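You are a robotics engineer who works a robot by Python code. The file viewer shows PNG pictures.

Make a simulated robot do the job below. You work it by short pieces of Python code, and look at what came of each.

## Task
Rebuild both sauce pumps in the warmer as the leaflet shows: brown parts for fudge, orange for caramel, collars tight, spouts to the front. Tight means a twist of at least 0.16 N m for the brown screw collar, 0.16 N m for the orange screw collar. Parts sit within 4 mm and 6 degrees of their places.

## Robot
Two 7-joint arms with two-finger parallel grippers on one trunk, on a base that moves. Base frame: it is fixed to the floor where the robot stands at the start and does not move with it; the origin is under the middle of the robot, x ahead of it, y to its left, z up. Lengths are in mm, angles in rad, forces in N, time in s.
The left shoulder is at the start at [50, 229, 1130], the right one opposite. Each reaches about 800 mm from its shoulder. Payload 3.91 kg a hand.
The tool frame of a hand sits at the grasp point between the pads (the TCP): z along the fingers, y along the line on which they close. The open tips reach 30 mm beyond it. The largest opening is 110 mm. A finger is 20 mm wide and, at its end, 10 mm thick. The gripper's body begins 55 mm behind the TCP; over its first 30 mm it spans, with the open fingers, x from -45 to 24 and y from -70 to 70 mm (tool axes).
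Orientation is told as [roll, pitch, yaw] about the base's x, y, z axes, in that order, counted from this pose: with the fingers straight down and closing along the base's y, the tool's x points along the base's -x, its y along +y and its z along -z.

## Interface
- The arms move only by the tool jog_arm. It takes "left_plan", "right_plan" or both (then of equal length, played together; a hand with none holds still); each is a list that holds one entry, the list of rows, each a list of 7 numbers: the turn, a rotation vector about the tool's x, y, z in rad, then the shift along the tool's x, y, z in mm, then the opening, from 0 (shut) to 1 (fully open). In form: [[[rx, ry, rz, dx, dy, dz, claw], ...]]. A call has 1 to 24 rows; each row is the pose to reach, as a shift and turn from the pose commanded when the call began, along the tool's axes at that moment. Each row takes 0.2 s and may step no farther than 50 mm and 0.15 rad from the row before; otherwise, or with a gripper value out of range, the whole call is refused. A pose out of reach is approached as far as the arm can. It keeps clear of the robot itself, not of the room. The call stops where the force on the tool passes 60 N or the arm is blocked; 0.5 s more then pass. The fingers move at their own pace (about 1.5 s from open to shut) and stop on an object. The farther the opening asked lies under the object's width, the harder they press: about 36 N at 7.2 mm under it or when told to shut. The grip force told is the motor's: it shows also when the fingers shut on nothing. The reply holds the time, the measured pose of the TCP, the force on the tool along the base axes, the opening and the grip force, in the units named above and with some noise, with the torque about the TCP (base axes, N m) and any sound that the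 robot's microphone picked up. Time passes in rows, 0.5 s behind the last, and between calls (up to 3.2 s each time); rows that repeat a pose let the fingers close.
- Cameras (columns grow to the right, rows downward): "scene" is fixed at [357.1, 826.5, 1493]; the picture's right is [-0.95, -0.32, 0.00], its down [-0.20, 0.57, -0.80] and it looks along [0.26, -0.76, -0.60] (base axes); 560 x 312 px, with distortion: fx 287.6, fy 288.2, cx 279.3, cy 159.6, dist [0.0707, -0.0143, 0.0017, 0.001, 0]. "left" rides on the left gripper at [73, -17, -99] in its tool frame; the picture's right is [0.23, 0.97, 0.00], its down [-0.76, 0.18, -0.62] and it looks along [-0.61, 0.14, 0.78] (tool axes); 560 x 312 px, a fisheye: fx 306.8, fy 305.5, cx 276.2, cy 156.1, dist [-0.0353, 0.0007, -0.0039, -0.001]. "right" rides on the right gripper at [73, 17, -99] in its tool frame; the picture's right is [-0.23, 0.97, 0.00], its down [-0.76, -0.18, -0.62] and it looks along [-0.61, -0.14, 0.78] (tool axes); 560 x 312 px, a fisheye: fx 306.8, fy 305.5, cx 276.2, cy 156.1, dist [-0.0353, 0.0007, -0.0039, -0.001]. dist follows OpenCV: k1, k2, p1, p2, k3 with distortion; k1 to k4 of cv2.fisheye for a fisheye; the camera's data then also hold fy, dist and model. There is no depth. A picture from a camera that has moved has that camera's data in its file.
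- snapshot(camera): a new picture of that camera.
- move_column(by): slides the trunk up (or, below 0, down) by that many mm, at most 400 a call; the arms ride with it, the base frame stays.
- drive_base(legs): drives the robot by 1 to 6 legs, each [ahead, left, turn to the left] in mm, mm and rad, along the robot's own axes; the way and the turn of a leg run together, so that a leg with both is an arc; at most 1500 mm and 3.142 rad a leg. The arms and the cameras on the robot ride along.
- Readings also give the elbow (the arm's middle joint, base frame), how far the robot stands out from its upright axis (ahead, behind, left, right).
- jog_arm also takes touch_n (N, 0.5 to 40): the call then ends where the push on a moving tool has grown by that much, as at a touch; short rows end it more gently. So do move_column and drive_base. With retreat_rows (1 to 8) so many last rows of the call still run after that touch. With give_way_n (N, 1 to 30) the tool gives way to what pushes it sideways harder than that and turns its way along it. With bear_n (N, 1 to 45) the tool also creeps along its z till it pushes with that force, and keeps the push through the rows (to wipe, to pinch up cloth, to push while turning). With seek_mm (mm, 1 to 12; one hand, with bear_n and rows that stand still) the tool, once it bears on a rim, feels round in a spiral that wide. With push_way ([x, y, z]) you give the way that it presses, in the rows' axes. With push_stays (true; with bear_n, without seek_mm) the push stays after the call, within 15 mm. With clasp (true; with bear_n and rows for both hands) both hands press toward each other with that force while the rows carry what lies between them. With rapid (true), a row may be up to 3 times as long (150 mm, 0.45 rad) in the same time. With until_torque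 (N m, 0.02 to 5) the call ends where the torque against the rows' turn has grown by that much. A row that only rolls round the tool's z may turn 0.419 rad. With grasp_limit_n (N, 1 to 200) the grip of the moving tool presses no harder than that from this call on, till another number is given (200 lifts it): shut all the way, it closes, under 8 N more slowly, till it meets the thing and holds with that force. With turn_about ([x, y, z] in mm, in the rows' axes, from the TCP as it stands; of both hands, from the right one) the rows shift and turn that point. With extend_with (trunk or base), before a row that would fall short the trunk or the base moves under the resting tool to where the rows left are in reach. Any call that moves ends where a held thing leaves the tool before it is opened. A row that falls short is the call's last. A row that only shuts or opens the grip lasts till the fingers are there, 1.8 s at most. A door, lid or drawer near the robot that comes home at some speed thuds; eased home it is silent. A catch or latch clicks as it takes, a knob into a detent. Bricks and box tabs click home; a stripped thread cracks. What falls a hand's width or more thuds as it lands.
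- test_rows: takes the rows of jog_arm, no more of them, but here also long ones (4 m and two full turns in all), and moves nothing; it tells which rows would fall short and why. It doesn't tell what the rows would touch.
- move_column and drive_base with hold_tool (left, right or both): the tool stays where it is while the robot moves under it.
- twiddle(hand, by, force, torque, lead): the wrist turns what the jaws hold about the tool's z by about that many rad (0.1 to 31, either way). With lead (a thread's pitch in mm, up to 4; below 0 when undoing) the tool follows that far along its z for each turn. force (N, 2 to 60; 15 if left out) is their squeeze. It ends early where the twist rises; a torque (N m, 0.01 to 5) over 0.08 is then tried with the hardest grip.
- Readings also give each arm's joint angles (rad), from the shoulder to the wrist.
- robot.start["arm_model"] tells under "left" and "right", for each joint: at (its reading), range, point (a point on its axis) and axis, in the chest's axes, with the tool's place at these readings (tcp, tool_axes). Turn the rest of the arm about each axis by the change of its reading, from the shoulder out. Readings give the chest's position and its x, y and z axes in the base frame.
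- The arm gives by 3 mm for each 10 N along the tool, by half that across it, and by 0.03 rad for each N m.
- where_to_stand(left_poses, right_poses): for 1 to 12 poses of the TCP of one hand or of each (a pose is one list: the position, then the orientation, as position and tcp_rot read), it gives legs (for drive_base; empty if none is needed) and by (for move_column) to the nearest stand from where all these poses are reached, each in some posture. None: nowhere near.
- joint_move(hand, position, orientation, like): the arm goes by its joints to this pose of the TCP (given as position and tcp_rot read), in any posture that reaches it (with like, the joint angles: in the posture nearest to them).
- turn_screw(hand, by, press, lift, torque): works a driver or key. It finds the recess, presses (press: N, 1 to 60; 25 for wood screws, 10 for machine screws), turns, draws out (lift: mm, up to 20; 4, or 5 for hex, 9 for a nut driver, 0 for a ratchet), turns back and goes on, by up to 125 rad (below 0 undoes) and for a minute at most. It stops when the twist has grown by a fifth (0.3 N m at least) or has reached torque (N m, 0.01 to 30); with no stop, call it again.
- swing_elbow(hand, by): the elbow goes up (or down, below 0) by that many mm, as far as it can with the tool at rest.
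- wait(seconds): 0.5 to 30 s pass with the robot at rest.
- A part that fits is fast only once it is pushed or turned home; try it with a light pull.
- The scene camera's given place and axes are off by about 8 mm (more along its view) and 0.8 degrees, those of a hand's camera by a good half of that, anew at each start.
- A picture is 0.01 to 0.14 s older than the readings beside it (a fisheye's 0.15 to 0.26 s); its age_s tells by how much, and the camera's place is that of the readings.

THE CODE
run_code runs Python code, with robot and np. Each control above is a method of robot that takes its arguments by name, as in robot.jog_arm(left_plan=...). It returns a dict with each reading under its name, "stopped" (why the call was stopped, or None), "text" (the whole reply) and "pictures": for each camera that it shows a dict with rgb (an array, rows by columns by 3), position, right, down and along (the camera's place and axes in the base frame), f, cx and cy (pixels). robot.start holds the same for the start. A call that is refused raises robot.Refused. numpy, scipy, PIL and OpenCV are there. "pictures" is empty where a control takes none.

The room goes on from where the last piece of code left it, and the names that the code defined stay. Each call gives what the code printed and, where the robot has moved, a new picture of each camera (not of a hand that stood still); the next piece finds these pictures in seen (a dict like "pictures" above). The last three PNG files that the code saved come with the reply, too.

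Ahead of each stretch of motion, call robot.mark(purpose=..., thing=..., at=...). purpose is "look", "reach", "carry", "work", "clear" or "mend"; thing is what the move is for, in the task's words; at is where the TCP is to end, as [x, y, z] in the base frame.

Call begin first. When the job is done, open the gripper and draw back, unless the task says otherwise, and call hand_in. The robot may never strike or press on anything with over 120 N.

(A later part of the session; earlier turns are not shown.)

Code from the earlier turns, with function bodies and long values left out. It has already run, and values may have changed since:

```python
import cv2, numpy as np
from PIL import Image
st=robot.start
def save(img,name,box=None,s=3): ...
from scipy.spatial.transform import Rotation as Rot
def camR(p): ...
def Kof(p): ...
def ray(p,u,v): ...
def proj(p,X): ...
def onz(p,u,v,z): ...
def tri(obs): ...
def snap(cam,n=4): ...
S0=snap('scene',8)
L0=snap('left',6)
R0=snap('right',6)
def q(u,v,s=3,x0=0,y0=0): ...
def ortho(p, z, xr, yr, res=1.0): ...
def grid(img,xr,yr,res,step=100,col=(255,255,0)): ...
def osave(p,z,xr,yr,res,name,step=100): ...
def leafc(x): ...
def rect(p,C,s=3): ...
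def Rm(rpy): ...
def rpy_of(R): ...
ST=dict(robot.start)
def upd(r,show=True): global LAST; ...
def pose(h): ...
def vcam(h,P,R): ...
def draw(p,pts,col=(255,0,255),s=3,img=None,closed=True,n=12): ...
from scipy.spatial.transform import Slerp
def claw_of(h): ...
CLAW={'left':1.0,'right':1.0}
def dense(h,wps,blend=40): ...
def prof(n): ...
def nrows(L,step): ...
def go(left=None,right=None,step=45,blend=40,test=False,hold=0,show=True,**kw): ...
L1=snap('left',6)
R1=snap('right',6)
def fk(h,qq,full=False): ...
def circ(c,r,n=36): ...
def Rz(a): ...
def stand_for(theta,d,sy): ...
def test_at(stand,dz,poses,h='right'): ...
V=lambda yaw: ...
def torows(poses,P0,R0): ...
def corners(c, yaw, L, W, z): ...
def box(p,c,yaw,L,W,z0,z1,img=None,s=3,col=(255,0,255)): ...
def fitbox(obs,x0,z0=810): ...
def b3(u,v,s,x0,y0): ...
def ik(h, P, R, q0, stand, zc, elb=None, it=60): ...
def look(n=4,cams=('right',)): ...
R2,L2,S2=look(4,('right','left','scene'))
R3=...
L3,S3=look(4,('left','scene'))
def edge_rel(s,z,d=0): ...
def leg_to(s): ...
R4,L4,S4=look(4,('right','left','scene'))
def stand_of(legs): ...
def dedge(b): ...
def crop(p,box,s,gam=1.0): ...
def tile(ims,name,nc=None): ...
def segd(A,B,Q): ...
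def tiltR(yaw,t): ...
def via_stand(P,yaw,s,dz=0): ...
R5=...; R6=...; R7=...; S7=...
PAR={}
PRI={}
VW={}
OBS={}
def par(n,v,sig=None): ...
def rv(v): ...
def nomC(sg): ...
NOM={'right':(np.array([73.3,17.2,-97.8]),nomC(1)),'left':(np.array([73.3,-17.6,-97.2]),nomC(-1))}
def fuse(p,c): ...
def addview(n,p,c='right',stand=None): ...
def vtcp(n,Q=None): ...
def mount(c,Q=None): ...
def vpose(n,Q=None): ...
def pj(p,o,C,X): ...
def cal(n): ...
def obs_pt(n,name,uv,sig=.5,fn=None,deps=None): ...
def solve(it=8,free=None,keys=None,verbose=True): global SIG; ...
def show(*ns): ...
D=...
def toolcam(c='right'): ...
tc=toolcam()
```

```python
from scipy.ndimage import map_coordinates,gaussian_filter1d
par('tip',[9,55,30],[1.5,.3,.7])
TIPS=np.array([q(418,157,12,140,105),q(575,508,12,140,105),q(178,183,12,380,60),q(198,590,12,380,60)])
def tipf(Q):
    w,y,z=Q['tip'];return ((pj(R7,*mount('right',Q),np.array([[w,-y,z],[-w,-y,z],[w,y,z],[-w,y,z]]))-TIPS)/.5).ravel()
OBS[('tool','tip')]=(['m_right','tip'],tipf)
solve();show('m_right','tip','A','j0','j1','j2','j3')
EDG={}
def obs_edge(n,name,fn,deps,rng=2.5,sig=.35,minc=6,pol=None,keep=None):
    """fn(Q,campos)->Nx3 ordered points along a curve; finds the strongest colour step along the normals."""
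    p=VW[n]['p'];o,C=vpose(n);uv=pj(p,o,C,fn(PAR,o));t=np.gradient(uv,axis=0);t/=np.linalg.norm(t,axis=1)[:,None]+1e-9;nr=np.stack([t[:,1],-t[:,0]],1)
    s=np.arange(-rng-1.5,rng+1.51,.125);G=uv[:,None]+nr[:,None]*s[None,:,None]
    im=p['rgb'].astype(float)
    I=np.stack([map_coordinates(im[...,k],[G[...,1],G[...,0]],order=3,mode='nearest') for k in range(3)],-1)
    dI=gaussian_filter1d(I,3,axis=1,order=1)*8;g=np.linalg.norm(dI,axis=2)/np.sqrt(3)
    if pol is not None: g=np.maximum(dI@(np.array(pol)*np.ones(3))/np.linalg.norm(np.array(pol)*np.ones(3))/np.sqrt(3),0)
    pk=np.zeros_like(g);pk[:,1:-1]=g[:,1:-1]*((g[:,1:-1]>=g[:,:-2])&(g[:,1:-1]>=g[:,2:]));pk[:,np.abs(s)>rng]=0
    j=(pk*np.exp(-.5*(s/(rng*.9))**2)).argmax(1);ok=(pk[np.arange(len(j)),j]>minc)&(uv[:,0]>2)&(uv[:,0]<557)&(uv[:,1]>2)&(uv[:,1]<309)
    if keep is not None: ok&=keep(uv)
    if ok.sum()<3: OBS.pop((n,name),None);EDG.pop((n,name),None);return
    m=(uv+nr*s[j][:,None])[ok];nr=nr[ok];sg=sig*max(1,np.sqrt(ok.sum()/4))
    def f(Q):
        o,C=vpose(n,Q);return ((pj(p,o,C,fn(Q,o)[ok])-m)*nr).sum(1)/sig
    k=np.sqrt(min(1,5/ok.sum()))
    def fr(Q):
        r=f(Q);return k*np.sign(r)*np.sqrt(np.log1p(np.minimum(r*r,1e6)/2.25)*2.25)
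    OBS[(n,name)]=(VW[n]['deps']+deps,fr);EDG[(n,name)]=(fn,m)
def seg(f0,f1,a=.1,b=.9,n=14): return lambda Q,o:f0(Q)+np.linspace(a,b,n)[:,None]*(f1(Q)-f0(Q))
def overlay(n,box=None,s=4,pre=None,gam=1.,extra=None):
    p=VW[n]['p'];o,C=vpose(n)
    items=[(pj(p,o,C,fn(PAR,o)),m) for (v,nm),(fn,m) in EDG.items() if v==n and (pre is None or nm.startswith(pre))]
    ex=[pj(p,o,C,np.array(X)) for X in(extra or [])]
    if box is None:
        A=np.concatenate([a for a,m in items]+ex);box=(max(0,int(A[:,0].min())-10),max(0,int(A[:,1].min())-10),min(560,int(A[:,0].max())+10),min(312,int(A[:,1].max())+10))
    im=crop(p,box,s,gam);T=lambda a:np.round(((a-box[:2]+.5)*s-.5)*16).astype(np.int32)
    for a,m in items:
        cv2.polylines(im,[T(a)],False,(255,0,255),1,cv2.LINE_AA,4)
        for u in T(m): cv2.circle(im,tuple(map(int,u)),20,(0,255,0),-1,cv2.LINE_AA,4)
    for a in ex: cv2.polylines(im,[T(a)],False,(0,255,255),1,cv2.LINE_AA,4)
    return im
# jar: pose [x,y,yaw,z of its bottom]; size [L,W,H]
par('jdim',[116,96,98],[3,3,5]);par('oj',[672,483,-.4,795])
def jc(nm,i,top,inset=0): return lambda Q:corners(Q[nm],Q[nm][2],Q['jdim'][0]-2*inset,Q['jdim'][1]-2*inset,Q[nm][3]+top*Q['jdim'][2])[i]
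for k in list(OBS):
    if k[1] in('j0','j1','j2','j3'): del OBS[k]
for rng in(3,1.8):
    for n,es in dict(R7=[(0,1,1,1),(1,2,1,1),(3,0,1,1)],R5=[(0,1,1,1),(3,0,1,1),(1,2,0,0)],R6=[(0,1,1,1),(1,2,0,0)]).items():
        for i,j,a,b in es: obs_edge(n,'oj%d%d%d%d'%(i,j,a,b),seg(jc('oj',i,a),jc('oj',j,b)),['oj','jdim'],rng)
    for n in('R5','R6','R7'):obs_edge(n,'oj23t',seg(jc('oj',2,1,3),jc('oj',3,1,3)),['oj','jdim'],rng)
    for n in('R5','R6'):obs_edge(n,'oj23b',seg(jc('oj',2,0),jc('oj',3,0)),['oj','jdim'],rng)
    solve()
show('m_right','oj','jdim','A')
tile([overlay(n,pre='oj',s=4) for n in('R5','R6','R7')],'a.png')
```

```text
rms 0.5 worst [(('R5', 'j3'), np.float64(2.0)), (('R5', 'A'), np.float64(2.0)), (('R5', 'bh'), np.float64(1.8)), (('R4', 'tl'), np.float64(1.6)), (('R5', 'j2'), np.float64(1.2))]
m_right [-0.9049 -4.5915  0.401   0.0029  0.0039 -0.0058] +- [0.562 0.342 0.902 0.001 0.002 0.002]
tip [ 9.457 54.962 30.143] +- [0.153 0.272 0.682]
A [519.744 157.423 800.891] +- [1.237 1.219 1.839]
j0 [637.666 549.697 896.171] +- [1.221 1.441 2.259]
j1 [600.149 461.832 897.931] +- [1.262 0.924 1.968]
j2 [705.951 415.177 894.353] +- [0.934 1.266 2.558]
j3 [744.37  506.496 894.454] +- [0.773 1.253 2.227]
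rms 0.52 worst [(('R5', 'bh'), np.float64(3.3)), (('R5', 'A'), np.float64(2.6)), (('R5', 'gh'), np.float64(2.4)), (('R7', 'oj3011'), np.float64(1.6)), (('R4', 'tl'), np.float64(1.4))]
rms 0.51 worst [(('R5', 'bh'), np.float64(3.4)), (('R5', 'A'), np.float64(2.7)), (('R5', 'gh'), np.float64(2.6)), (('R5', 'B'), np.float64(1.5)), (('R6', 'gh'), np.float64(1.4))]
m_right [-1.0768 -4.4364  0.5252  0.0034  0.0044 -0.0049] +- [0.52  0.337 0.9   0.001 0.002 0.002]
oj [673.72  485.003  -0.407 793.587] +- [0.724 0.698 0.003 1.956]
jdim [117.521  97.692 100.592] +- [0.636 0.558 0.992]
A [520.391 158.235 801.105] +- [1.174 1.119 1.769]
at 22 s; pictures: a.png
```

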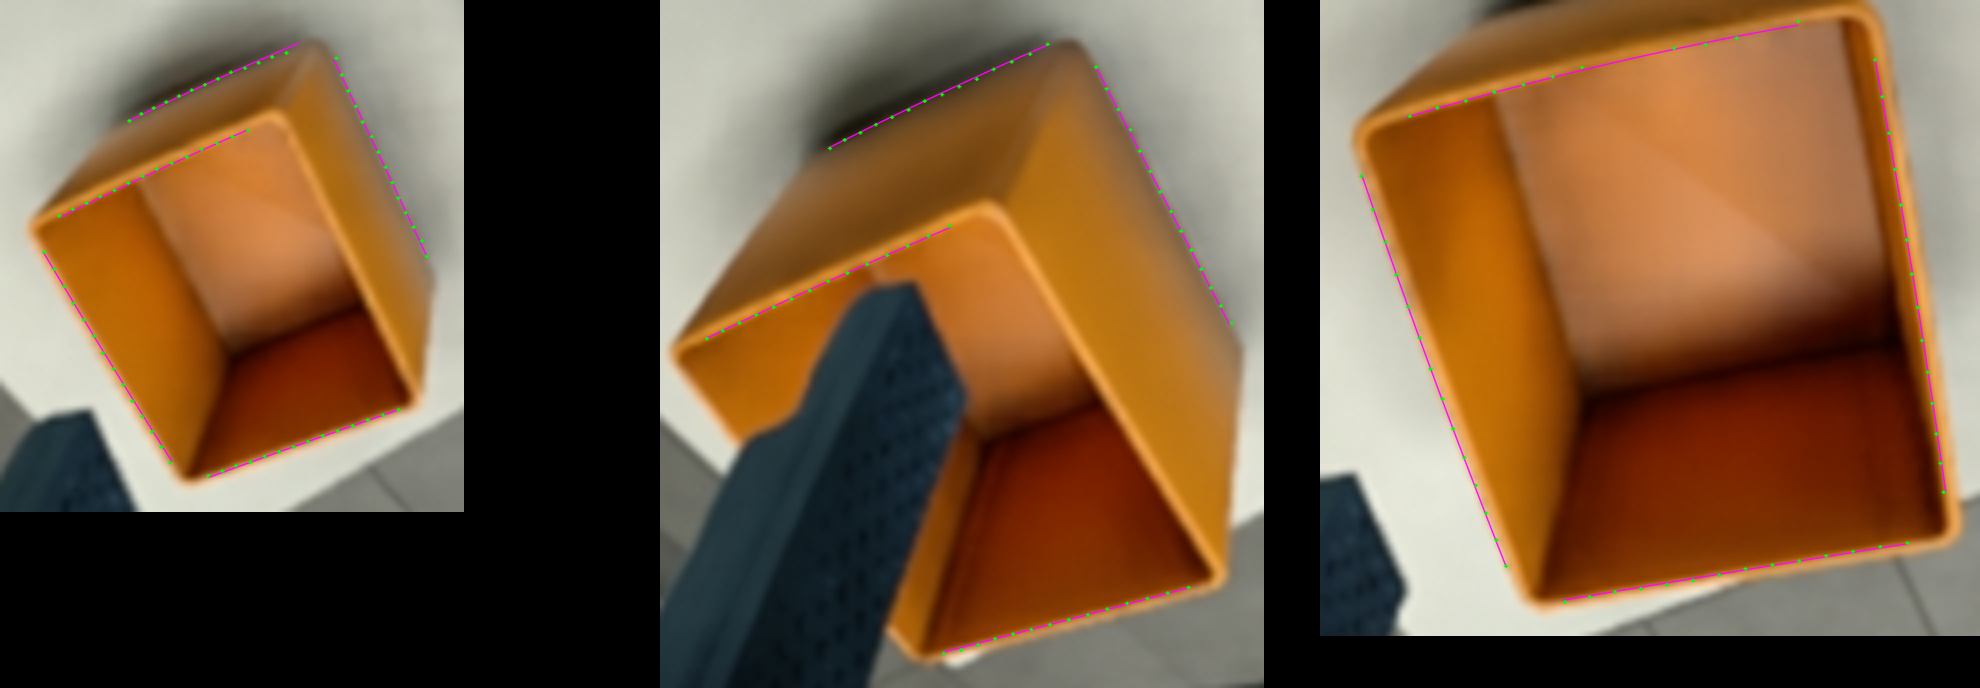

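```python
import inspect
def obs_edge(n,name,fn,deps,rng=2.5,sig=.35,minc=6,pol=None,keep=None,wt=5):
    """fn(Q,campos)->Nx3 points, counter-clockwise from above; pol = colour change going outward."""
    p=VW[n]['p'];o,C=vpose(n);uv=pj(p,o,C,fn(PAR,o));t=np.gradient(uv,axis=0);t/=np.linalg.norm(t,axis=1)[:,None]+1e-9;nr=np.stack([-t[:,1],t[:,0]],1)
    s=np.arange(-rng-1.5,rng+1.51,.125);G=uv[:,None]+nr[:,None]*s[None,:,None]
    im=p['rgb'].astype(float)
    I=np.stack([map_coordinates(im[...,k],[G[...,1],G[...,0]],order=3,mode='nearest') for k in range(3)],-1)
    dI=gaussian_filter1d(I,3,axis=1,order=1)*8;g=np.linalg.norm(dI,axis=2)/np.sqrt(3)
    if pol is not None: w=np.array(pol)*np.ones(3);g=np.maximum(dI@w/np.linalg.norm(w)/np.sqrt(3),0)
    pk=np.zeros_like(g);pk[:,1:-1]=g[:,1:-1]*((g[:,1:-1]>=g[:,:-2])&(g[:,1:-1]>=g[:,2:]));pk[:,np.abs(s)>rng]=0
    j=(pk*np.exp(-.5*(s/(rng*.9))**2)).argmax(1);ok=(pk[np.arange(len(j)),j]>minc)&(uv[:,0]>2)&(uv[:,0]<557)&(uv[:,1]>2)&(uv[:,1]<309)
    if keep is not None: ok&=keep(uv)
    if ok.sum()<3: OBS.pop((n,name),None);EDG.pop((n,name),None);return
    m=(uv+nr*s[j][:,None])[ok];nr=nr[ok];k=np.sqrt(min(1,wt/ok.sum()))
    def fr(Q):
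        o,C=vpose(n,Q);r=((pj(p,o,C,fn(Q,o)[ok])-m)*nr).sum(1)/sig
        return k*np.sign(r)*np.sqrt(np.log1p(r*r/4)*4)
    OBS[(n,name)]=(VW[n]['deps']+deps,fr);EDG[(n,name)]=(fn,m)
def drop(f):
    for k in list(OBS):
        if f(k): del OBS[k];EDG.pop(k,None)
p=snap('right',4);print(p['position'],R7['position'],p['age_s'],R7['age_s'])
print(cv2.phaseCorrelate(p['rgb'][:110].mean(2),R7['rgb'][:110].mean(2)))
for rng in(3,1.8):
    for n,es in dict(R7=[(0,1,1,1),(1,2,1,1),(3,0,1,1)],R5=[(0,1,1,1),(3,0,1,1),(1,2,0,0)],R6=[(0,1,1,1),(1,2,0,0)]).items():
        for i,j,a,b in es: obs_edge(n,'oj%d%d%d%d'%(i,j,a,b),seg(jc('oj',i,a),jc('oj',j,b)),['oj','jdim'],rng,pol=(-.3,.3,1),minc=3)
    for n in('R5','R6','R7'):obs_edge(n,'oj23t',seg(jc('oj',2,1),jc('oj',3,1)),['oj','jdim'],rng,pol=-1)
    drop(lambda k:k[1]=='oj23b')
    solve()
show('m_right','oj','jdim','A','v_R5','v_R6','v_R7')
tile([overlay(n,pre='oj',s=4) for n in('R5','R6','R7')],'a.png')
```

```text
[ 744.7  407.3 1113.8] [ 744.7  407.3 1113.8] 0.227 0.227
((-0.012388130624799487, 0.006537938588103032), 1.0011369587554269)
rms 0.51 worst [(('R5', 'bh'), np.float64(3.6)), (('R5', 'gh'), np.float64(2.8)), (('R5', 'A'), np.float64(2.7)), (('R5', 'B'), np.float64(1.6)), (('R4', 'tl'), np.float64(1.6))]
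rms 0.51 worst [(('R5', 'bh'), np.float64(3.6)), (('R5', 'gh'), np.float64(2.8)), (('R5', 'A'), np.float64(2.8)), (('R5', 'B'), np.float64(1.6)), (('R4', 'tl'), np.float64(1.6))]
m_right [-0.7856 -4.554   0.4543  0.0027  0.003  -0.0052] +- [0.545 0.338 0.901 0.001 0.002 0.002]
oj [673.25  484.834  -0.406 792.087] +- [0.765 0.761 0.003 1.959]
jdim [117.061  97.262 103.598] +- [0.785 0.712 1.632]
A [519.88  157.915 801.615] +- [1.18  1.123 1.788]
v_R5 [-0.7068 -0.472  -0.2462 -0.0008  0.0003  0.0017] +- [0.411 0.415 0.452 0.001 0.001 0.001]
v_R6 [ 0.6605  0.1784 -0.2185 -0.     -0.0001 -0.0011] +- [0.394 0.389 0.408 0.001 0.001 0.001]
v_R7 [ 0.0785  0.0319  0.1776  0.0003  0.0001 -0.0001] +- [0.484 0.485 0.393 0.001 0.001 0.001]
at 22 s; pictures: a.png
```

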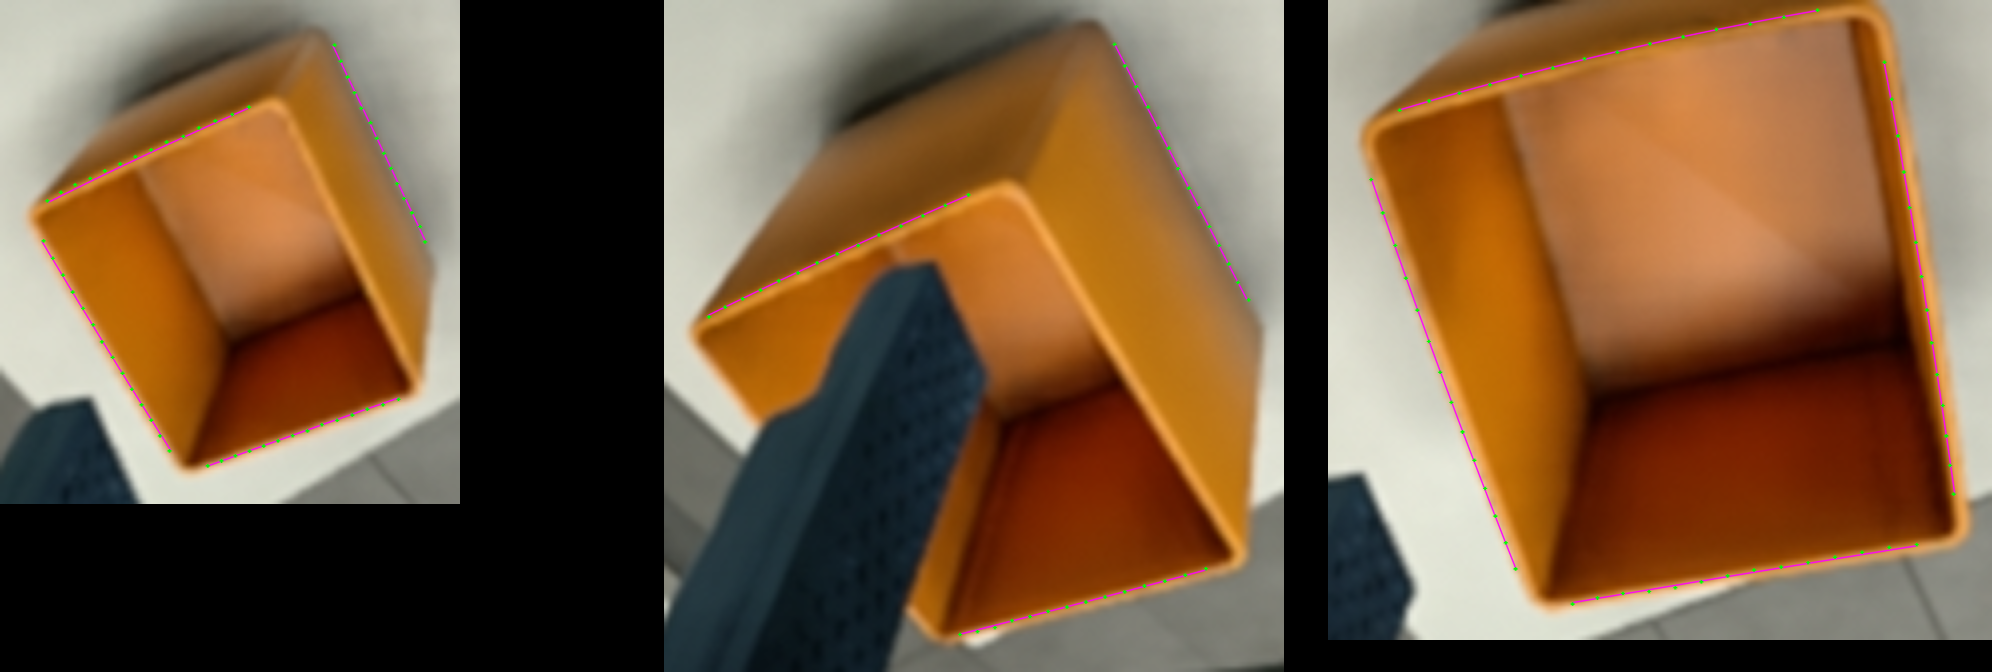

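```python
def prof(n):
    k=np.arange(n);v=np.minimum(1,(k+1)/2.5)*np.interp(n-1-k,[0,1,2,3],[.06,.35,.75,1]); return np.cumsum(v)/v.sum()
def nrows(L,step):
    n=2
    while np.diff(np.r_[0,prof(n)]).max()*L>step: n+=1
    return n
for n in('R1','R3','R5','L1','L3'): PRI['v_'+n]=(np.zeros(6),np.array([1.5,1.5,1.5,.004,.004,.004]))
PAR['jdim'][:2]+=3
for rng in(3,1.8):
    for n,es in dict(R7=[(0,1,1,1),(1,2,1,1),(3,0,1,1)],R5=[(0,1,1,1),(3,0,1,1),(1,2,0,0)],R6=[(0,1,1,1),(1,2,0,0)]).items():
        for i,j,a,b in es: obs_edge(n,'oj%d%d%d%d'%(i,j,a,b),seg(jc('oj',i,a),jc('oj',j,b)),['oj','jdim'],rng,pol=(-1,0,1),minc=3,sig=.35 if a else 1)
    for n in('R5','R6','R7'):obs_edge(n,'oj23t',seg(jc('oj',2,1),jc('oj',3,1)),['oj','jdim'],rng,pol=-1)
    solve()
show('m_right','oj','jdim','A','B','v_R5','v_R6','v_R7')
tile([overlay(n,pre='oj',s=4) for n in('R5','R6','R7')],'a.png')
```

```text
rms 0.34 worst [(('R4', 'tl'), np.float64(1.1)), (('S0', 'A'), np.float64(1.0)), (('R6', 'gh'), np.float64(0.9)), (('R4', 'B'), np.float64(0.8)), (('R5', 'A'), np.float64(0.8))]
rms 0.34 worst [(('R4', 'tl'), np.float64(1.1)), (('S0', 'A'), np.float64(1.0)), (('R6', 'gh'), np.float64(0.9)), (('R4', 'B'), np.float64(0.8)), (('R5', 'A'), np.float64(0.8))]
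m_right [-0.8693 -4.4061  0.4534  0.0034  0.0035 -0.0049] +- [0.572 0.402 0.913 0.002 0.002 0.002]
oj [672.264 483.477  -0.406 801.281] +- [0.804 0.829 0.003 2.493]
jdim [118.312  98.727  95.93 ] +- [0.882 0.808 2.147]
A [520.363 158.611 802.15 ] +- [1.301 1.26  2.014]
B [561.368 383.237 801.806] +- [1.18  0.875 2.18 ]
v_R5 [-1.5502 -0.6709 -1.1529 -0.0025 -0.0032  0.0121] +- [0.967 1.005 0.893 0.003 0.003 0.002]
v_R6 [ 0.1503  0.0412 -0.4104 -0.0003 -0.0001 -0.0005] +- [0.435 0.437 0.418 0.001 0.001 0.001]
v_R7 [ 0.0449 -0.0553  0.328   0.0004  0.0002  0.0001] +- [0.485 0.487 0.412 0.001 0.001 0.001]
at 22 s; pictures: none, as the robot has not moved
```

```python
addview('L2',L2,'left','s_0')
par('zt',[800.],[3]);par('wm',[907,-300,-.153]);par('wdim',[142,272,70]);par('well',[121,101,75],[5,5,10])
def wc(i,top): return lambda Q:corners(Q['wm'],Q['wm'][2],Q['wdim'][0],Q['wdim'][1],Q['zt'][0]+top*Q['wdim'][2])[i]
def wellc(sg,Q=None):
    Q=Q or PAR;return Q['wm'][:2]+(Rz(Q['wm'][2])@[0,sg*Q['well'][2],0])[:2]
def wl(sg,i): return lambda Q:corners(wellc(sg,Q),Q['wm'][2],Q['well'][0],Q['well'][1],Q['zt'][0]+Q['wdim'][2])[i]
WD=['wm','wdim','zt','well']
drop(lambda k:k[1] in('w1','w2','w3'))
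OBS[('c','zt')]=(['zt','oj','A','B'],lambda Q:np.array([(Q['oj'][3]-Q['zt'][0])/.2,(Q['A'][2]-Q['zt'][0]-2)/1.5,(Q['B'][2]-Q['zt'][0]-2)/1.5]))
c6=lambda u,v:q(u,v,6,135,0);c9=lambda u,v:q(u,v,9,0,20);c3=lambda u,v:q(u,v-390)
for n,nm,uv,fn in[('R1','w1',c6(613,688),wc(1,1)),('R1','w2',c6(765,985),wc(2,1)),('R1','w3',c6(1597,815),wc(3,1)),('R1','w0b',c6(1540,338),wc(0,0)),
  ('R1','c1',c6(672,705),wl(-1,1)),('R1','c2',c6(795,950),wl(-1,2)),('R1','c3',c6(1103,888),wl(-1,3)),('R1','c0',c6(1035,625),wl(-1,0)),('R1','f1',c6(1208,583),wl(1,1)),('R1','f2',c6(1250,860),wl(1,2)),('R1','f3',c6(1557,792),wl(1,3)),
  ('R2','w1',c3(720,583),wc(1,1)),('R2','w2',c3(784,733),wc(2,1)),('R2','w3',c3(1144,657),wc(3,1)),('R2','w0',c3(1135,495),wc(0,1)),('R2','w0b',c3(1104,452),wc(0,0)),('R2','c2',c3(793,714),wl(-1,2)),('R2','f3',c3(1124,648),wl(1,3)),
  ('L1','w1',c9(82,345),wc(1,1)),('L1','w2',c9(325,715),wc(2,1)),('L1','w0',c9(1022,332),wc(0,1)),('L1','w0b',c9(1145,100),wc(0,0)),('L1','w1b',c9(220,145),wc(1,0)),('L1','c1',c9(135,380),wl(-1,1)),('L1','c2',c9(338,686),wl(-1,2)),('L1','f1',c9(578,370),wl(1,1)),('L1','f2',c9(765,716),wl(1,2)),('L1','c3',c9(612,707),wl(-1,3)),
  ('S0','w1',q(470,222,9,220,70),wc(1,1)),('S0','w2',q(245,172,9,220,70),wc(2,1)),('S0','w1b',q(470,330,9,220,70),wc(1,0))]:
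    obs_pt(n,'wp'+nm,uv,.7,fn,WD)
solve();show('m_right','zt','wm','wdim','well','oj','jdim')
def loop(A): A=np.array(A);return np.concatenate([np.linspace(A[i],A[(i+1)%len(A)],10) for i in range(len(A))])
def wlines(): return [loop([wc(i,1)(PAR) for i in range(4)])]+[loop([wl(sg,i)(PAR) for i in range(4)]) for sg in(1,-1)]
tile([overlay(n,s=5,pre='w',extra=wlines()) for n in('R1','R2','L1','L2')],'a.png',2)
```

```text
rms 0.39 worst [(('R2', 'wpc2'), np.float64(1.2)), (('R4', 'tl'), np.float64(1.1)), (('S0', 'A'), np.float64(1.0)), (('R6', 'gh'), np.float64(0.9)), (('R2', 'wpw0b'), np.float64(0.9))]
m_right [-0.9478 -4.4762  0.5279  0.0033  0.0039 -0.0054] +- [0.548 0.38  0.877 0.002 0.002 0.002]
zt [800.672] +- [1.614]
wm [ 916.264 -304.524   -0.127] +- [2.422 2.46  0.005]
wdim [145.62  279.038  64.55 ] +- [1.37  1.313 1.055]
well [119.12  102.061  75.046] +- [1.176 0.919 0.505]
oj [672.26  483.458  -0.405 800.679] +- [0.783 0.796 0.003 1.62 ]
jdim [118.258  98.696  96.461] +- [0.844 0.777 1.617]
at 22 s; pictures: a.png
```

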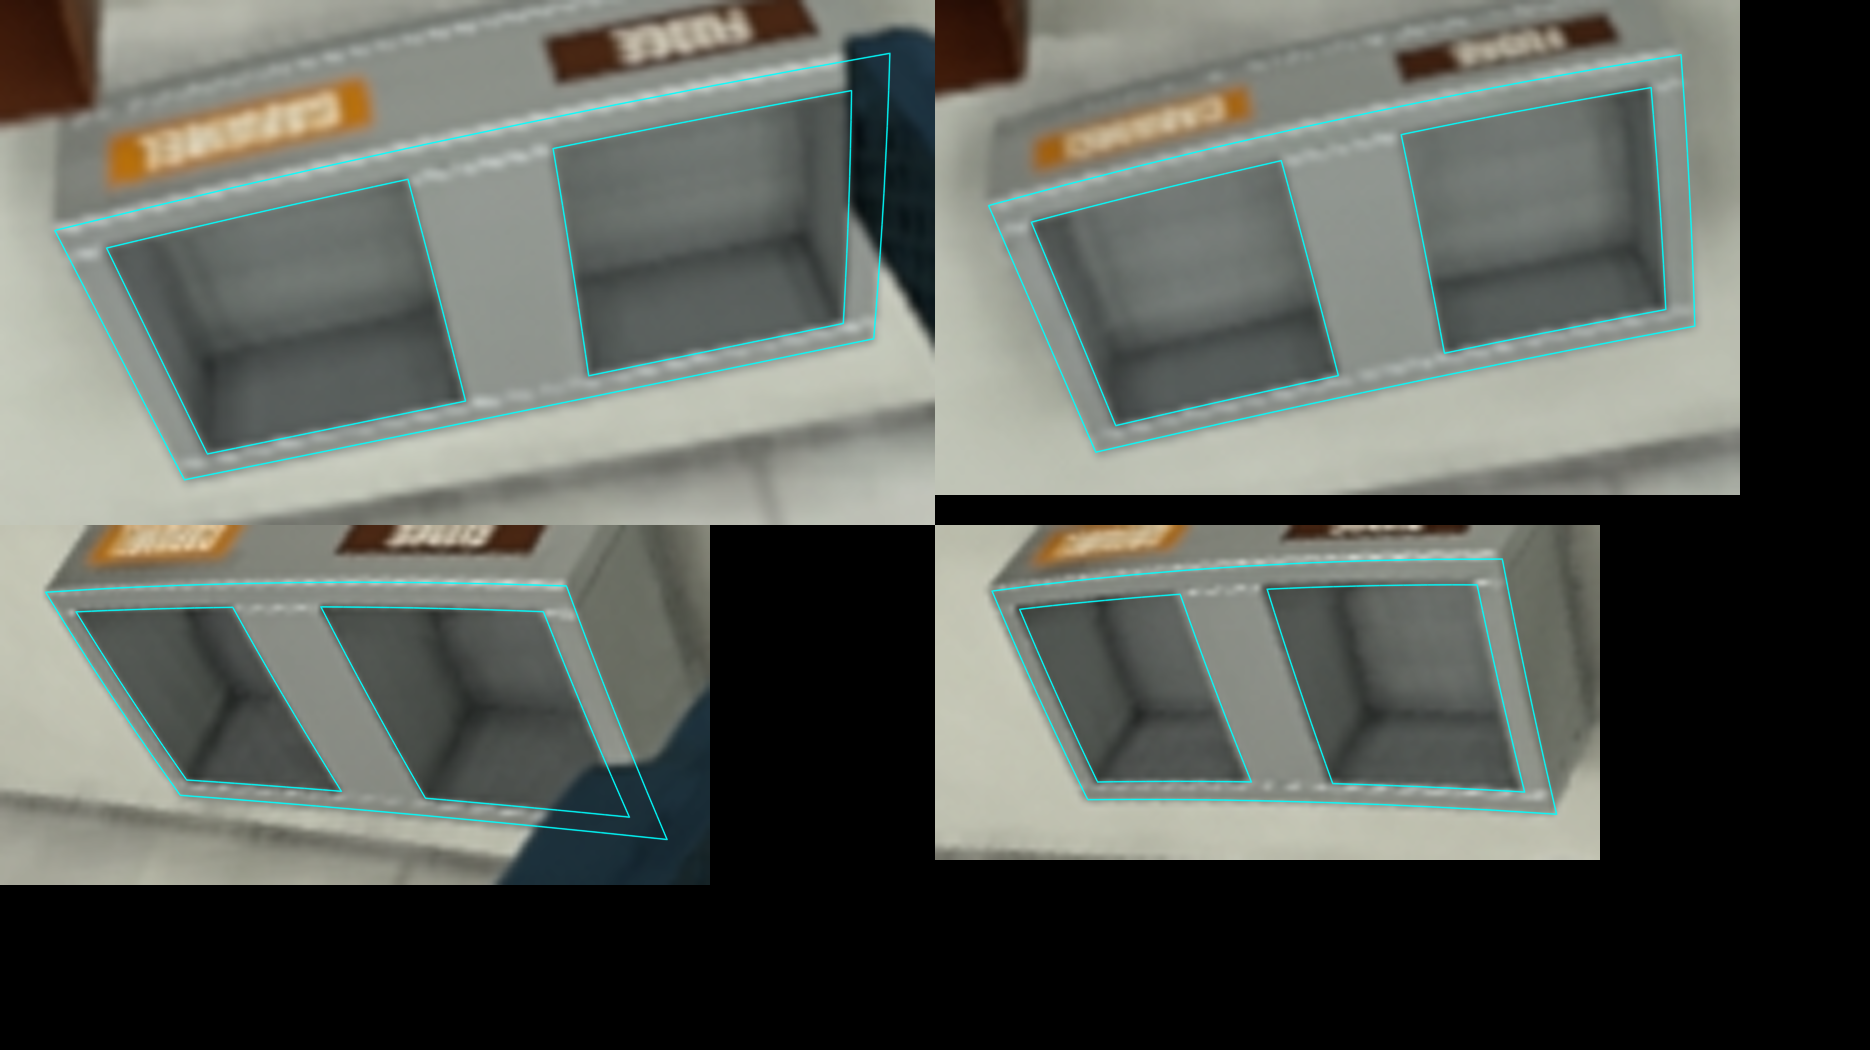

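```python
def tcp(h='right'):
    P,R=pose(h);Pf,Rf=fk(h,ST[h+'_joint angles']);C=np.array(ST['chest axes']).T
    return (P+C@Pf+ST['chest position'])/2,Rot.from_matrix([R,C@Rf]).mean().as_matrix()
def path(wps,h='right',blend=40,acc=18,start=None):
    """wps: (P,R,claw,step); step = mm per row on the way to that point."""
    P0,R0=start or tcp(h);Ps=[P0];Rs=[R0];Cs=[CLAW[h]];Vs=[]
    for w in wps:
        w=list(w)+[None]*(4-len(w))
        Ps.append(Ps[-1] if w[0] is None else np.array(w[0],float));Rs.append(Rs[-1] if w[1] is None else w[1]);Cs.append(Cs[-1] if w[2] is None else w[2]);Vs.append(w[3] or 47)
    n=len(Ps);ln=[max(np.linalg.norm(Ps[i+1]-Ps[i]),Rot.from_matrix(Rs[i].T@Rs[i+1]).magnitude()*333,1e-2) for i in range(n-1)]
    s=np.r_[0,np.cumsum(ln)];sl=Slerp(s,Rot.from_matrix(Rs));Ps=np.array(Ps)
    lin=lambda t:np.array([np.interp(t,s,Ps[:,k]) for k in range(3)])
    def f(t):
        t=min(max(t,0),s[-1]);P=lin(t)
        for i in range(1,n-1):
            b=min(blend,ln[i-1]/2,ln[i]/2)
            if abs(t-s[i])<b: u=(t-s[i]+b)/(2*b);P=(1-u)**2*lin(s[i]-b)+2*u*(1-u)*Ps[i]+u*u*lin(s[i]+b)
        return P,sl(t).as_matrix(),float(np.interp(t,s,Cs))
    g=np.linspace(0,s[-1],2000);ds=g[1];v=np.array(Vs,float)[np.clip(np.searchsorted(s,g)-1,0,n-2)]
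    v=np.minimum(v,.8+1.5*(s[-1]-g));v[0]=min(v[0],6)
    for i in range(1,len(g)):v[i]=min(v[i],np.sqrt(v[i-1]**2+2*acc*ds))
    for i in range(len(g)-2,-1,-1):v[i]=min(v[i],np.sqrt(v[i+1]**2+2*acc*ds))
    T=np.r_[0,np.cumsum(ds/((v[1:]+v[:-1])/2))];N=int(np.ceil(T[-1]))
    return [f(t) for t in np.interp(np.arange(1,N+1)/N*T[-1],T,g)],(P0,R0)
def mv(wps,h='right',blend=40,test=True,dry=False,then=None,show=True,start=None,**kw):
    PS,base=path(wps,h,blend,start=start)
    if then is not None: PS.append((*PS[-1][:2],then))
    n=len(PS)
    if test or dry:
        k=int(np.ceil(n/24));r=robot.test_rows(**{h+'_plan':[torows(PS[::-1][::k][::-1],*base)]})
        if dry or 'every row' not in r['text']:
            print(n,'rows (each %d):'%k,r['text'])
            if dry: return r
            raise RuntimeError('not in reach')
    m=int(np.ceil(n/np.ceil(n/24)))
    for i in range(0,n,m):
        r=robot.jog_arm(**{h+'_plan':[torows(PS[i:i+m],*base)]},**kw)
        e=PS[min(i+m,n)-1];CLAW[h]=e[2];base=e[:2]
        upd(r,show and (i+m>=n or bool(r['stopped'])))
        if r['stopped']: break
    if not r['stopped'] and show: P,R=tcp(h);print(' rows',n,'off',(P-base[0]).round(1),Rot.from_matrix(R@base[1].T).as_rotvec().round(3),'q',ST[h+'_joint angles'],'elbow',ST[h+'_elbow'])
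    return r
def grip(c,h='right',**kw):
    r=robot.jog_arm(**{h+'_plan':[[[0,0,0,0,0,0,float(c)]]]},**kw);CLAW[h]=c;return upd(r)
oj=PAR['oj'];Y=oj[2]+np.pi
robot.mark(purpose='reach',thing='orange jar',at=[oj[0],oj[1],906])
mv([([oj[0],oj[1],975],V(Y)),([oj[0],oj[1],906],None,None,22)],blend=25)
R8=look();save(R8['rgb'],'a.png',None,2)
```

```text
t=24.2 stop=None
 l p=[350.8, 645.3, 1050.9] rot=[-0.001, -0.004, 0.638] F=[-0.1, 0.1, 0.2] M=[-0.03, -0.01, -0.01] w=110.1 g=0.1
 r p=[672.3, 484.4, 904.8] rot=[0.002, -0.002, 2.743] F=[-0.6, 0.5, -1.0] M=[0.0, 0.01, 0.01] w=109.9 g=0.1
 right joints allow a turn about the tool's z of: [1.047, -4.887]
 stops so far: 1
 rows 8 off [-0.1  0.9 -1. ] [-0.001  0.003  0.006] q [1.674, -0.133, -1.901, 0.85, -1.26, 1.386, 1.97] elbow [654.2, 188.4, 1143.8]
cam in tool [ 74.3  18.5 -98.7] in fk [ 74.6  18.2 -98.4] rot [-0.4787 -0.6022  1.7244] [-0.479  -0.6018  1.7238]
at 24 s; pictures: scene, right, a.png
```

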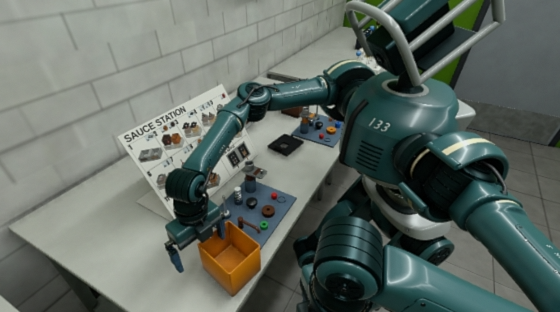

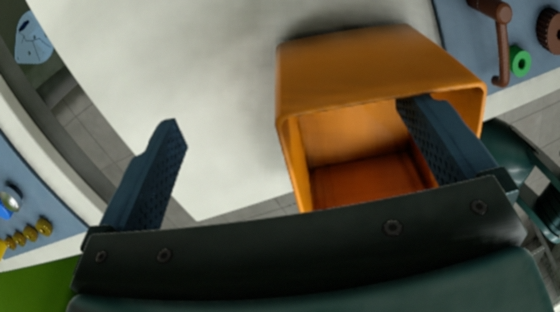

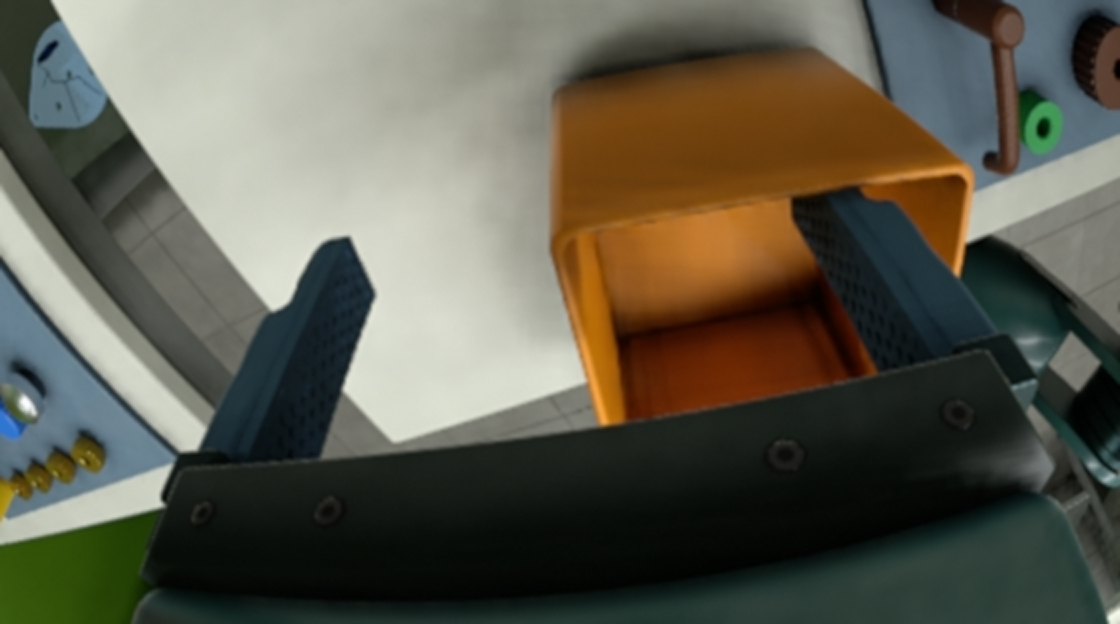

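```python
print(LAST['text'])
R8b,S8=look(4,('right','scene'))
print(np.abs(R8b['rgb'].astype(int)-R8['rgb']).mean(),R8b['age_s'])
addview('R8',R8b)
c2=lambda u,v:q(u,v,2)
for uv in((551,238),(974,166)): print(onz(cal('R8'),*c2(*uv),897))
for uv in((553,88),(812,46)): print(onz(cal('R8'),*c2(*uv),800.7))
tile([crop(S7,(150,80,360,305),4),crop(S8,(150,80,360,305),4)],'a.png')
```

```text
time: 24.2
left_position: [350.8, 645.3, 1050.9]
left_tcp_rot: [-0.001, -0.004, 0.638]
left_wrist_force: [-0.1, 0.1, 0.2]
left_moment: [-0.03, -0.01, -0.01]
left_gripper_width: 110.1
left_gripper_force: 0.1
left_joint angles: [1.899, 1.344, -1.545, 1.925, -1.377, 1.866, -2.524]
left_elbow: [63.7, 617.6, 1149.1]
right_position: [672.3, 484.4, 904.8]
right_tcp_rot: [0.002, -0.002, 2.743]
right_wrist_force: [-0.6, 0.5, -1.0]
right_moment: [0.0, 0.01, 0.01]
right_gripper_width: 109.9
right_gripper_force: 0.1
right_joint angles: [1.674, -0.133, -1.901, 0.85, -1.26, 1.386, 1.97]
right_elbow: [654.2, 188.4, 1143.8]
right joints allow a turn about the tool's z of: [1.047, -4.887]
trunk travel left (down, up): [-340.0, 163.0]
robot x, y, heading: [268.9, 115.1, 0.635]
stands out: [610.0, 295.0, 588.0, 295.0]
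chest position: [268.4, 115.1, 1119.6]
chest axes: [[0.8055, 0.5926, 0.0], [-0.5926, 0.8055, 0.0], [0.0, 0.0, 1.0]]
stops so far: 1
cam in tool [ 74.3  18.5 -98.7] in fk [ 74.6  18.2 -98.4] rot [-0.4787 -0.6022  1.7244] [-0.479  -0.6018  1.7238]
0.9555650946275946 0.222
[682.21710422 482.30508397 897.        ]
[645.84604474 392.66544023 897.        ]
[683.38839795 481.12259214 800.7       ]
[648.48890234 395.27129349 800.7       ]
at 24 s; pictures: a.png
```

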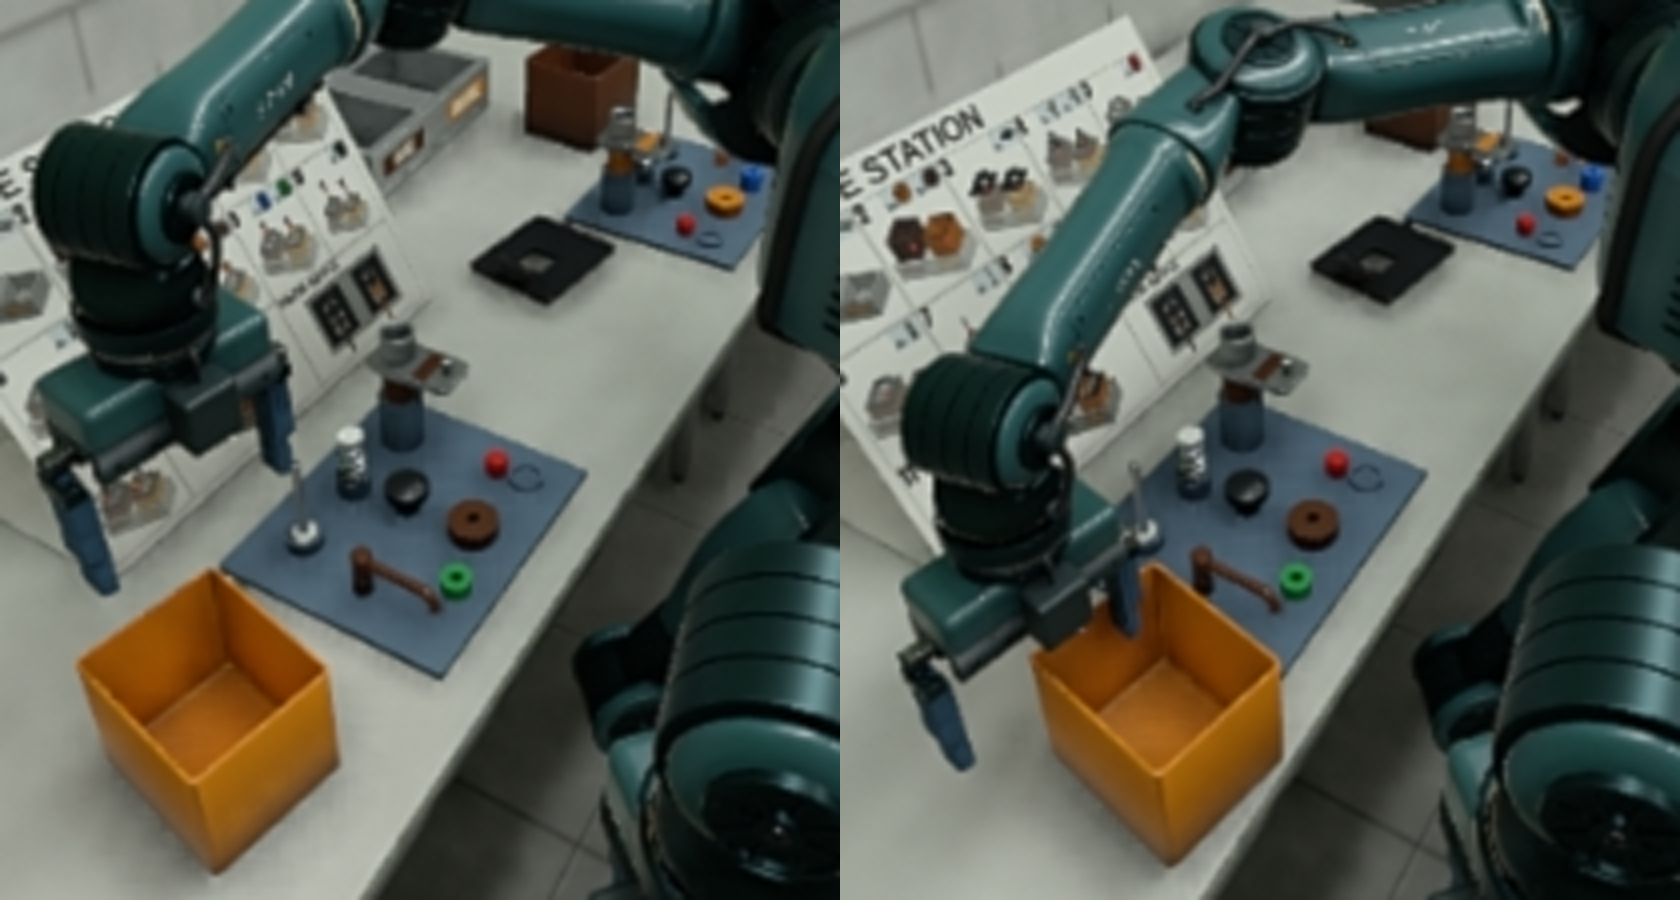

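```python
par('oj2',[609.5,460,-.39,800.7],[50,50,1,.5])
def jar_edges(n,nm,rng,pol=(-1,0,1)):
    obs_edge(n,nm+'L',seg(jc(nm,3,1),jc(nm,0,1),.06,.3,8),[nm,'jdim'],rng,pol=pol,minc=3)
    obs_edge(n,nm+'R',seg(jc(nm,1,1),jc(nm,2,1),.72,.94,8),[nm,'jdim'],rng,pol=pol,minc=3)
    obs_edge(n,nm+'Fi',seg(jc(nm,2,1,3),jc(nm,3,1,3),.55,.9,8),[nm,'jdim'],rng,minc=2)
    obs_edge(n,nm+'VL',seg(jc(nm,3,0),jc(nm,3,1),.2,.9,8),[nm,'jdim'],rng,pol=pol,minc=3,sig=1)
for rng in(6,2): jar_edges('R8','oj2',rng);solve(free=['oj2'],verbose=False)
show('oj2');Image.fromarray(overlay('R8',(260,10,500,220),3)).save('a.png')
o=PAR['oj2'];G=np.r_[o[:2],905]+Rz(o[2])@[0,49.2-1.5,0];print(G,o[2]+np.pi,Rz(-o[2])@(G-tcp()[0]))
```

```text
oj2 [610.969 458.949  -0.382 800.094] +- [0.128 0.278 0.006 0.151]
[628.75848246 503.20795401 905.        ] 2.75941727499184 [-4.72821394e+01  1.34312185e+00  4.20521423e-02]
at 24 s; pictures: a.png
```

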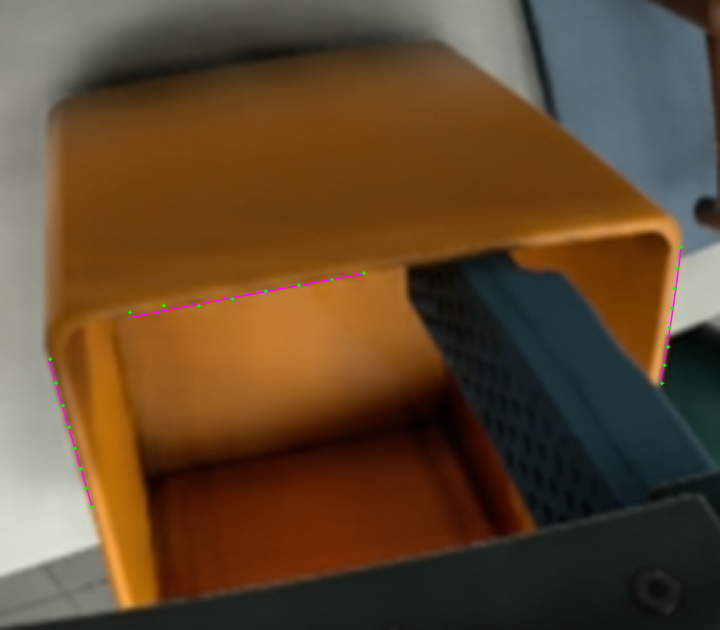

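```python
G[2]=902
robot.mark(purpose='mend',thing='orange jar',at=G.round().tolist())
mv([(G,V(o[2]+np.pi),.4,18)],then=0.)
R9=look();save(R9['rgb'],'a.png',None,2)
```

```text
t=26.2 stop=None
 l p=[350.9, 645.3, 1050.9] rot=[-0.001, -0.004, 0.638] F=[0.6, 0.1, -0.1] M=[0.0, -0.01, 0.02] w=110.1 g=0.0
 r p=[629.7, 504.3, 902.3] rot=[0.0, 0.002, 2.752] F=[0.9, 0.3, -0.5] M=[0.01, -0.03, -0.01] w=2.3 g=36.3
 right joints allow a turn about the tool's z of: [1.047, -5.061]
 stops so far: 1
 rows 6 off [0.4 0.9 0.9] [-0.001 -0.002 -0.006] q [1.669, -0.229, -1.895, 0.824, -1.262, 1.388, 2.03] elbow [629.1, 208.3, 1139.7]
cam in tool [  73.5   16.8 -100.1] in fk [ 74.2  16.4 -98.9] rot [-0.4798 -0.602   1.7224] [-0.4782 -0.6033  1.7245]
at 26 s; pictures: scene, right, a.png
```

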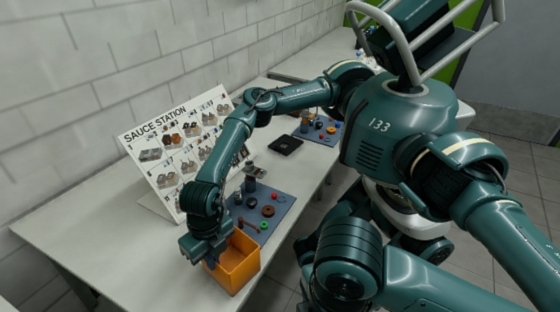

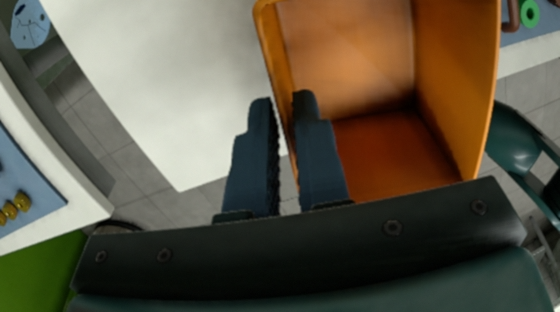

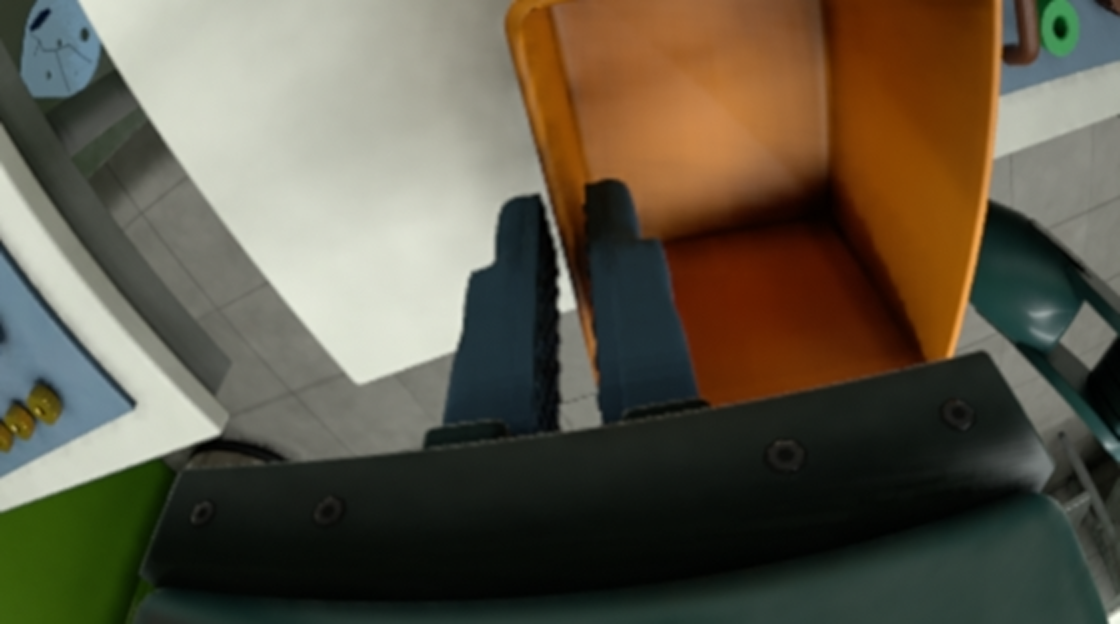

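```python
YW=PAR['wm'][2]+np.pi
T=np.r_[wellc(-1),985]+Rz(PAR['wm'][2])@[0,47.7,0];print(T)
P,R=tcp()
wp=[([P[0]+10,P[1]-5,1040],None,None,35),([735,200,1045],V(2.85)),([745,-60,1045],V(2.95)),([T[0]-10,T[1]+15,1025],V(YW)),(T,V(YW),None,25)]
mv(wp,blend=60,dry=True)
```

```text
[ 912.81414205 -331.65083543  985.        ]
28 rows (each 2): every row is in reach
at 26 s; pictures: scene
```

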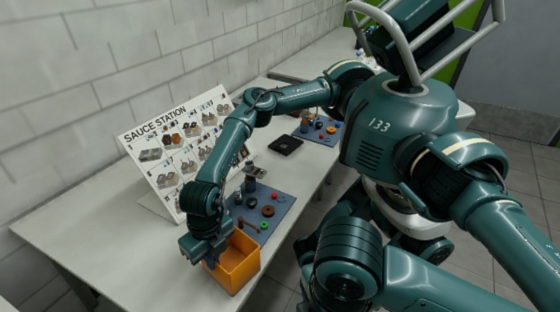

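```python
robot.mark(purpose='carry',thing='orange jar',at=[float(T[0]),float(T[1]),907])
r=mv([([P[0]+3,P[1],975],None,None,35),([P[0]+25,P[1]-60,1040],None)],blend=50)
if not r['stopped'] and ST['right_gripper_width']>1:
    R10=look()
    r=mv(wp[1:],blend=60)
    R11,S11=look(4,('right','scene'));tile([crop(R10,(0,0,560,240),2),crop(R11,(0,0,560,240),3)],'a.png',1)
```

```text
t=28.1 stop=None
 l p=[350.9, 645.3, 1050.9] rot=[-0.001, -0.004, 0.638] F=[-0.2, 0.3, 0.5] M=[-0.01, -0.02, 0.0] w=110.1 g=0.0
 r p=[656.4, 442.2, 1039.9] rot=[-0.002, 0.002, 2.752] F=[-1.3, -1.1, -2.0] M=[0.05, 0.0, 0.01] w=2.3 g=36.5
 right joints allow a turn about the tool's z of: [1.222, -5.061]
 stops so far: 1
 rows 8 off [ 1.1 -1.6 -0.2] [ 0.002 -0.001  0.   ] q [1.93, 0.026, -1.773, 1.126, -1.168, 1.559, 2.082] elbow [671.4, 141.8, 1225.1]
cam in tool [ 72.9  18.4 -98.3] in fk [ 75.1  18.4 -98.6] rot [-0.4807 -0.6001  1.7228] [-0.4797 -0.6005  1.7258]
t=33.5 stop=None
 l p=[350.9, 645.2, 1050.9] rot=[-0.001, -0.004, 0.638] F=[-0.3, -0.2, 0.1] M=[0.02, 0.0, -0.01] w=110.1 g=0.1
 r p=[912.1, -331.6, 985.5] rot=[0.0, -0.005, 3.011] F=[0.0, -0.3, -0.3] M=[0.03, -0.01, -0.01] w=2.3 g=36.4
 right joints allow a turn about the tool's z of: [2.793, -2.967]
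 stops so far: 1
 rows 23 off [-0.2  0.6  0.6] [ 0.001  0.005 -0.005] q [1.618, 1.674, -1.417, 1.002, -1.684, 1.742, 0.084] elbow [617.9, -298.7, 1127.1]
cam in tool [ 73.7  17.1 -97.2] in fk [ 72.8  18.2 -97. ] rot [-0.478  -0.6038  1.7233] [-0.478  -0.6035  1.7224]
at 34 s; pictures: scene, right, a.png
```

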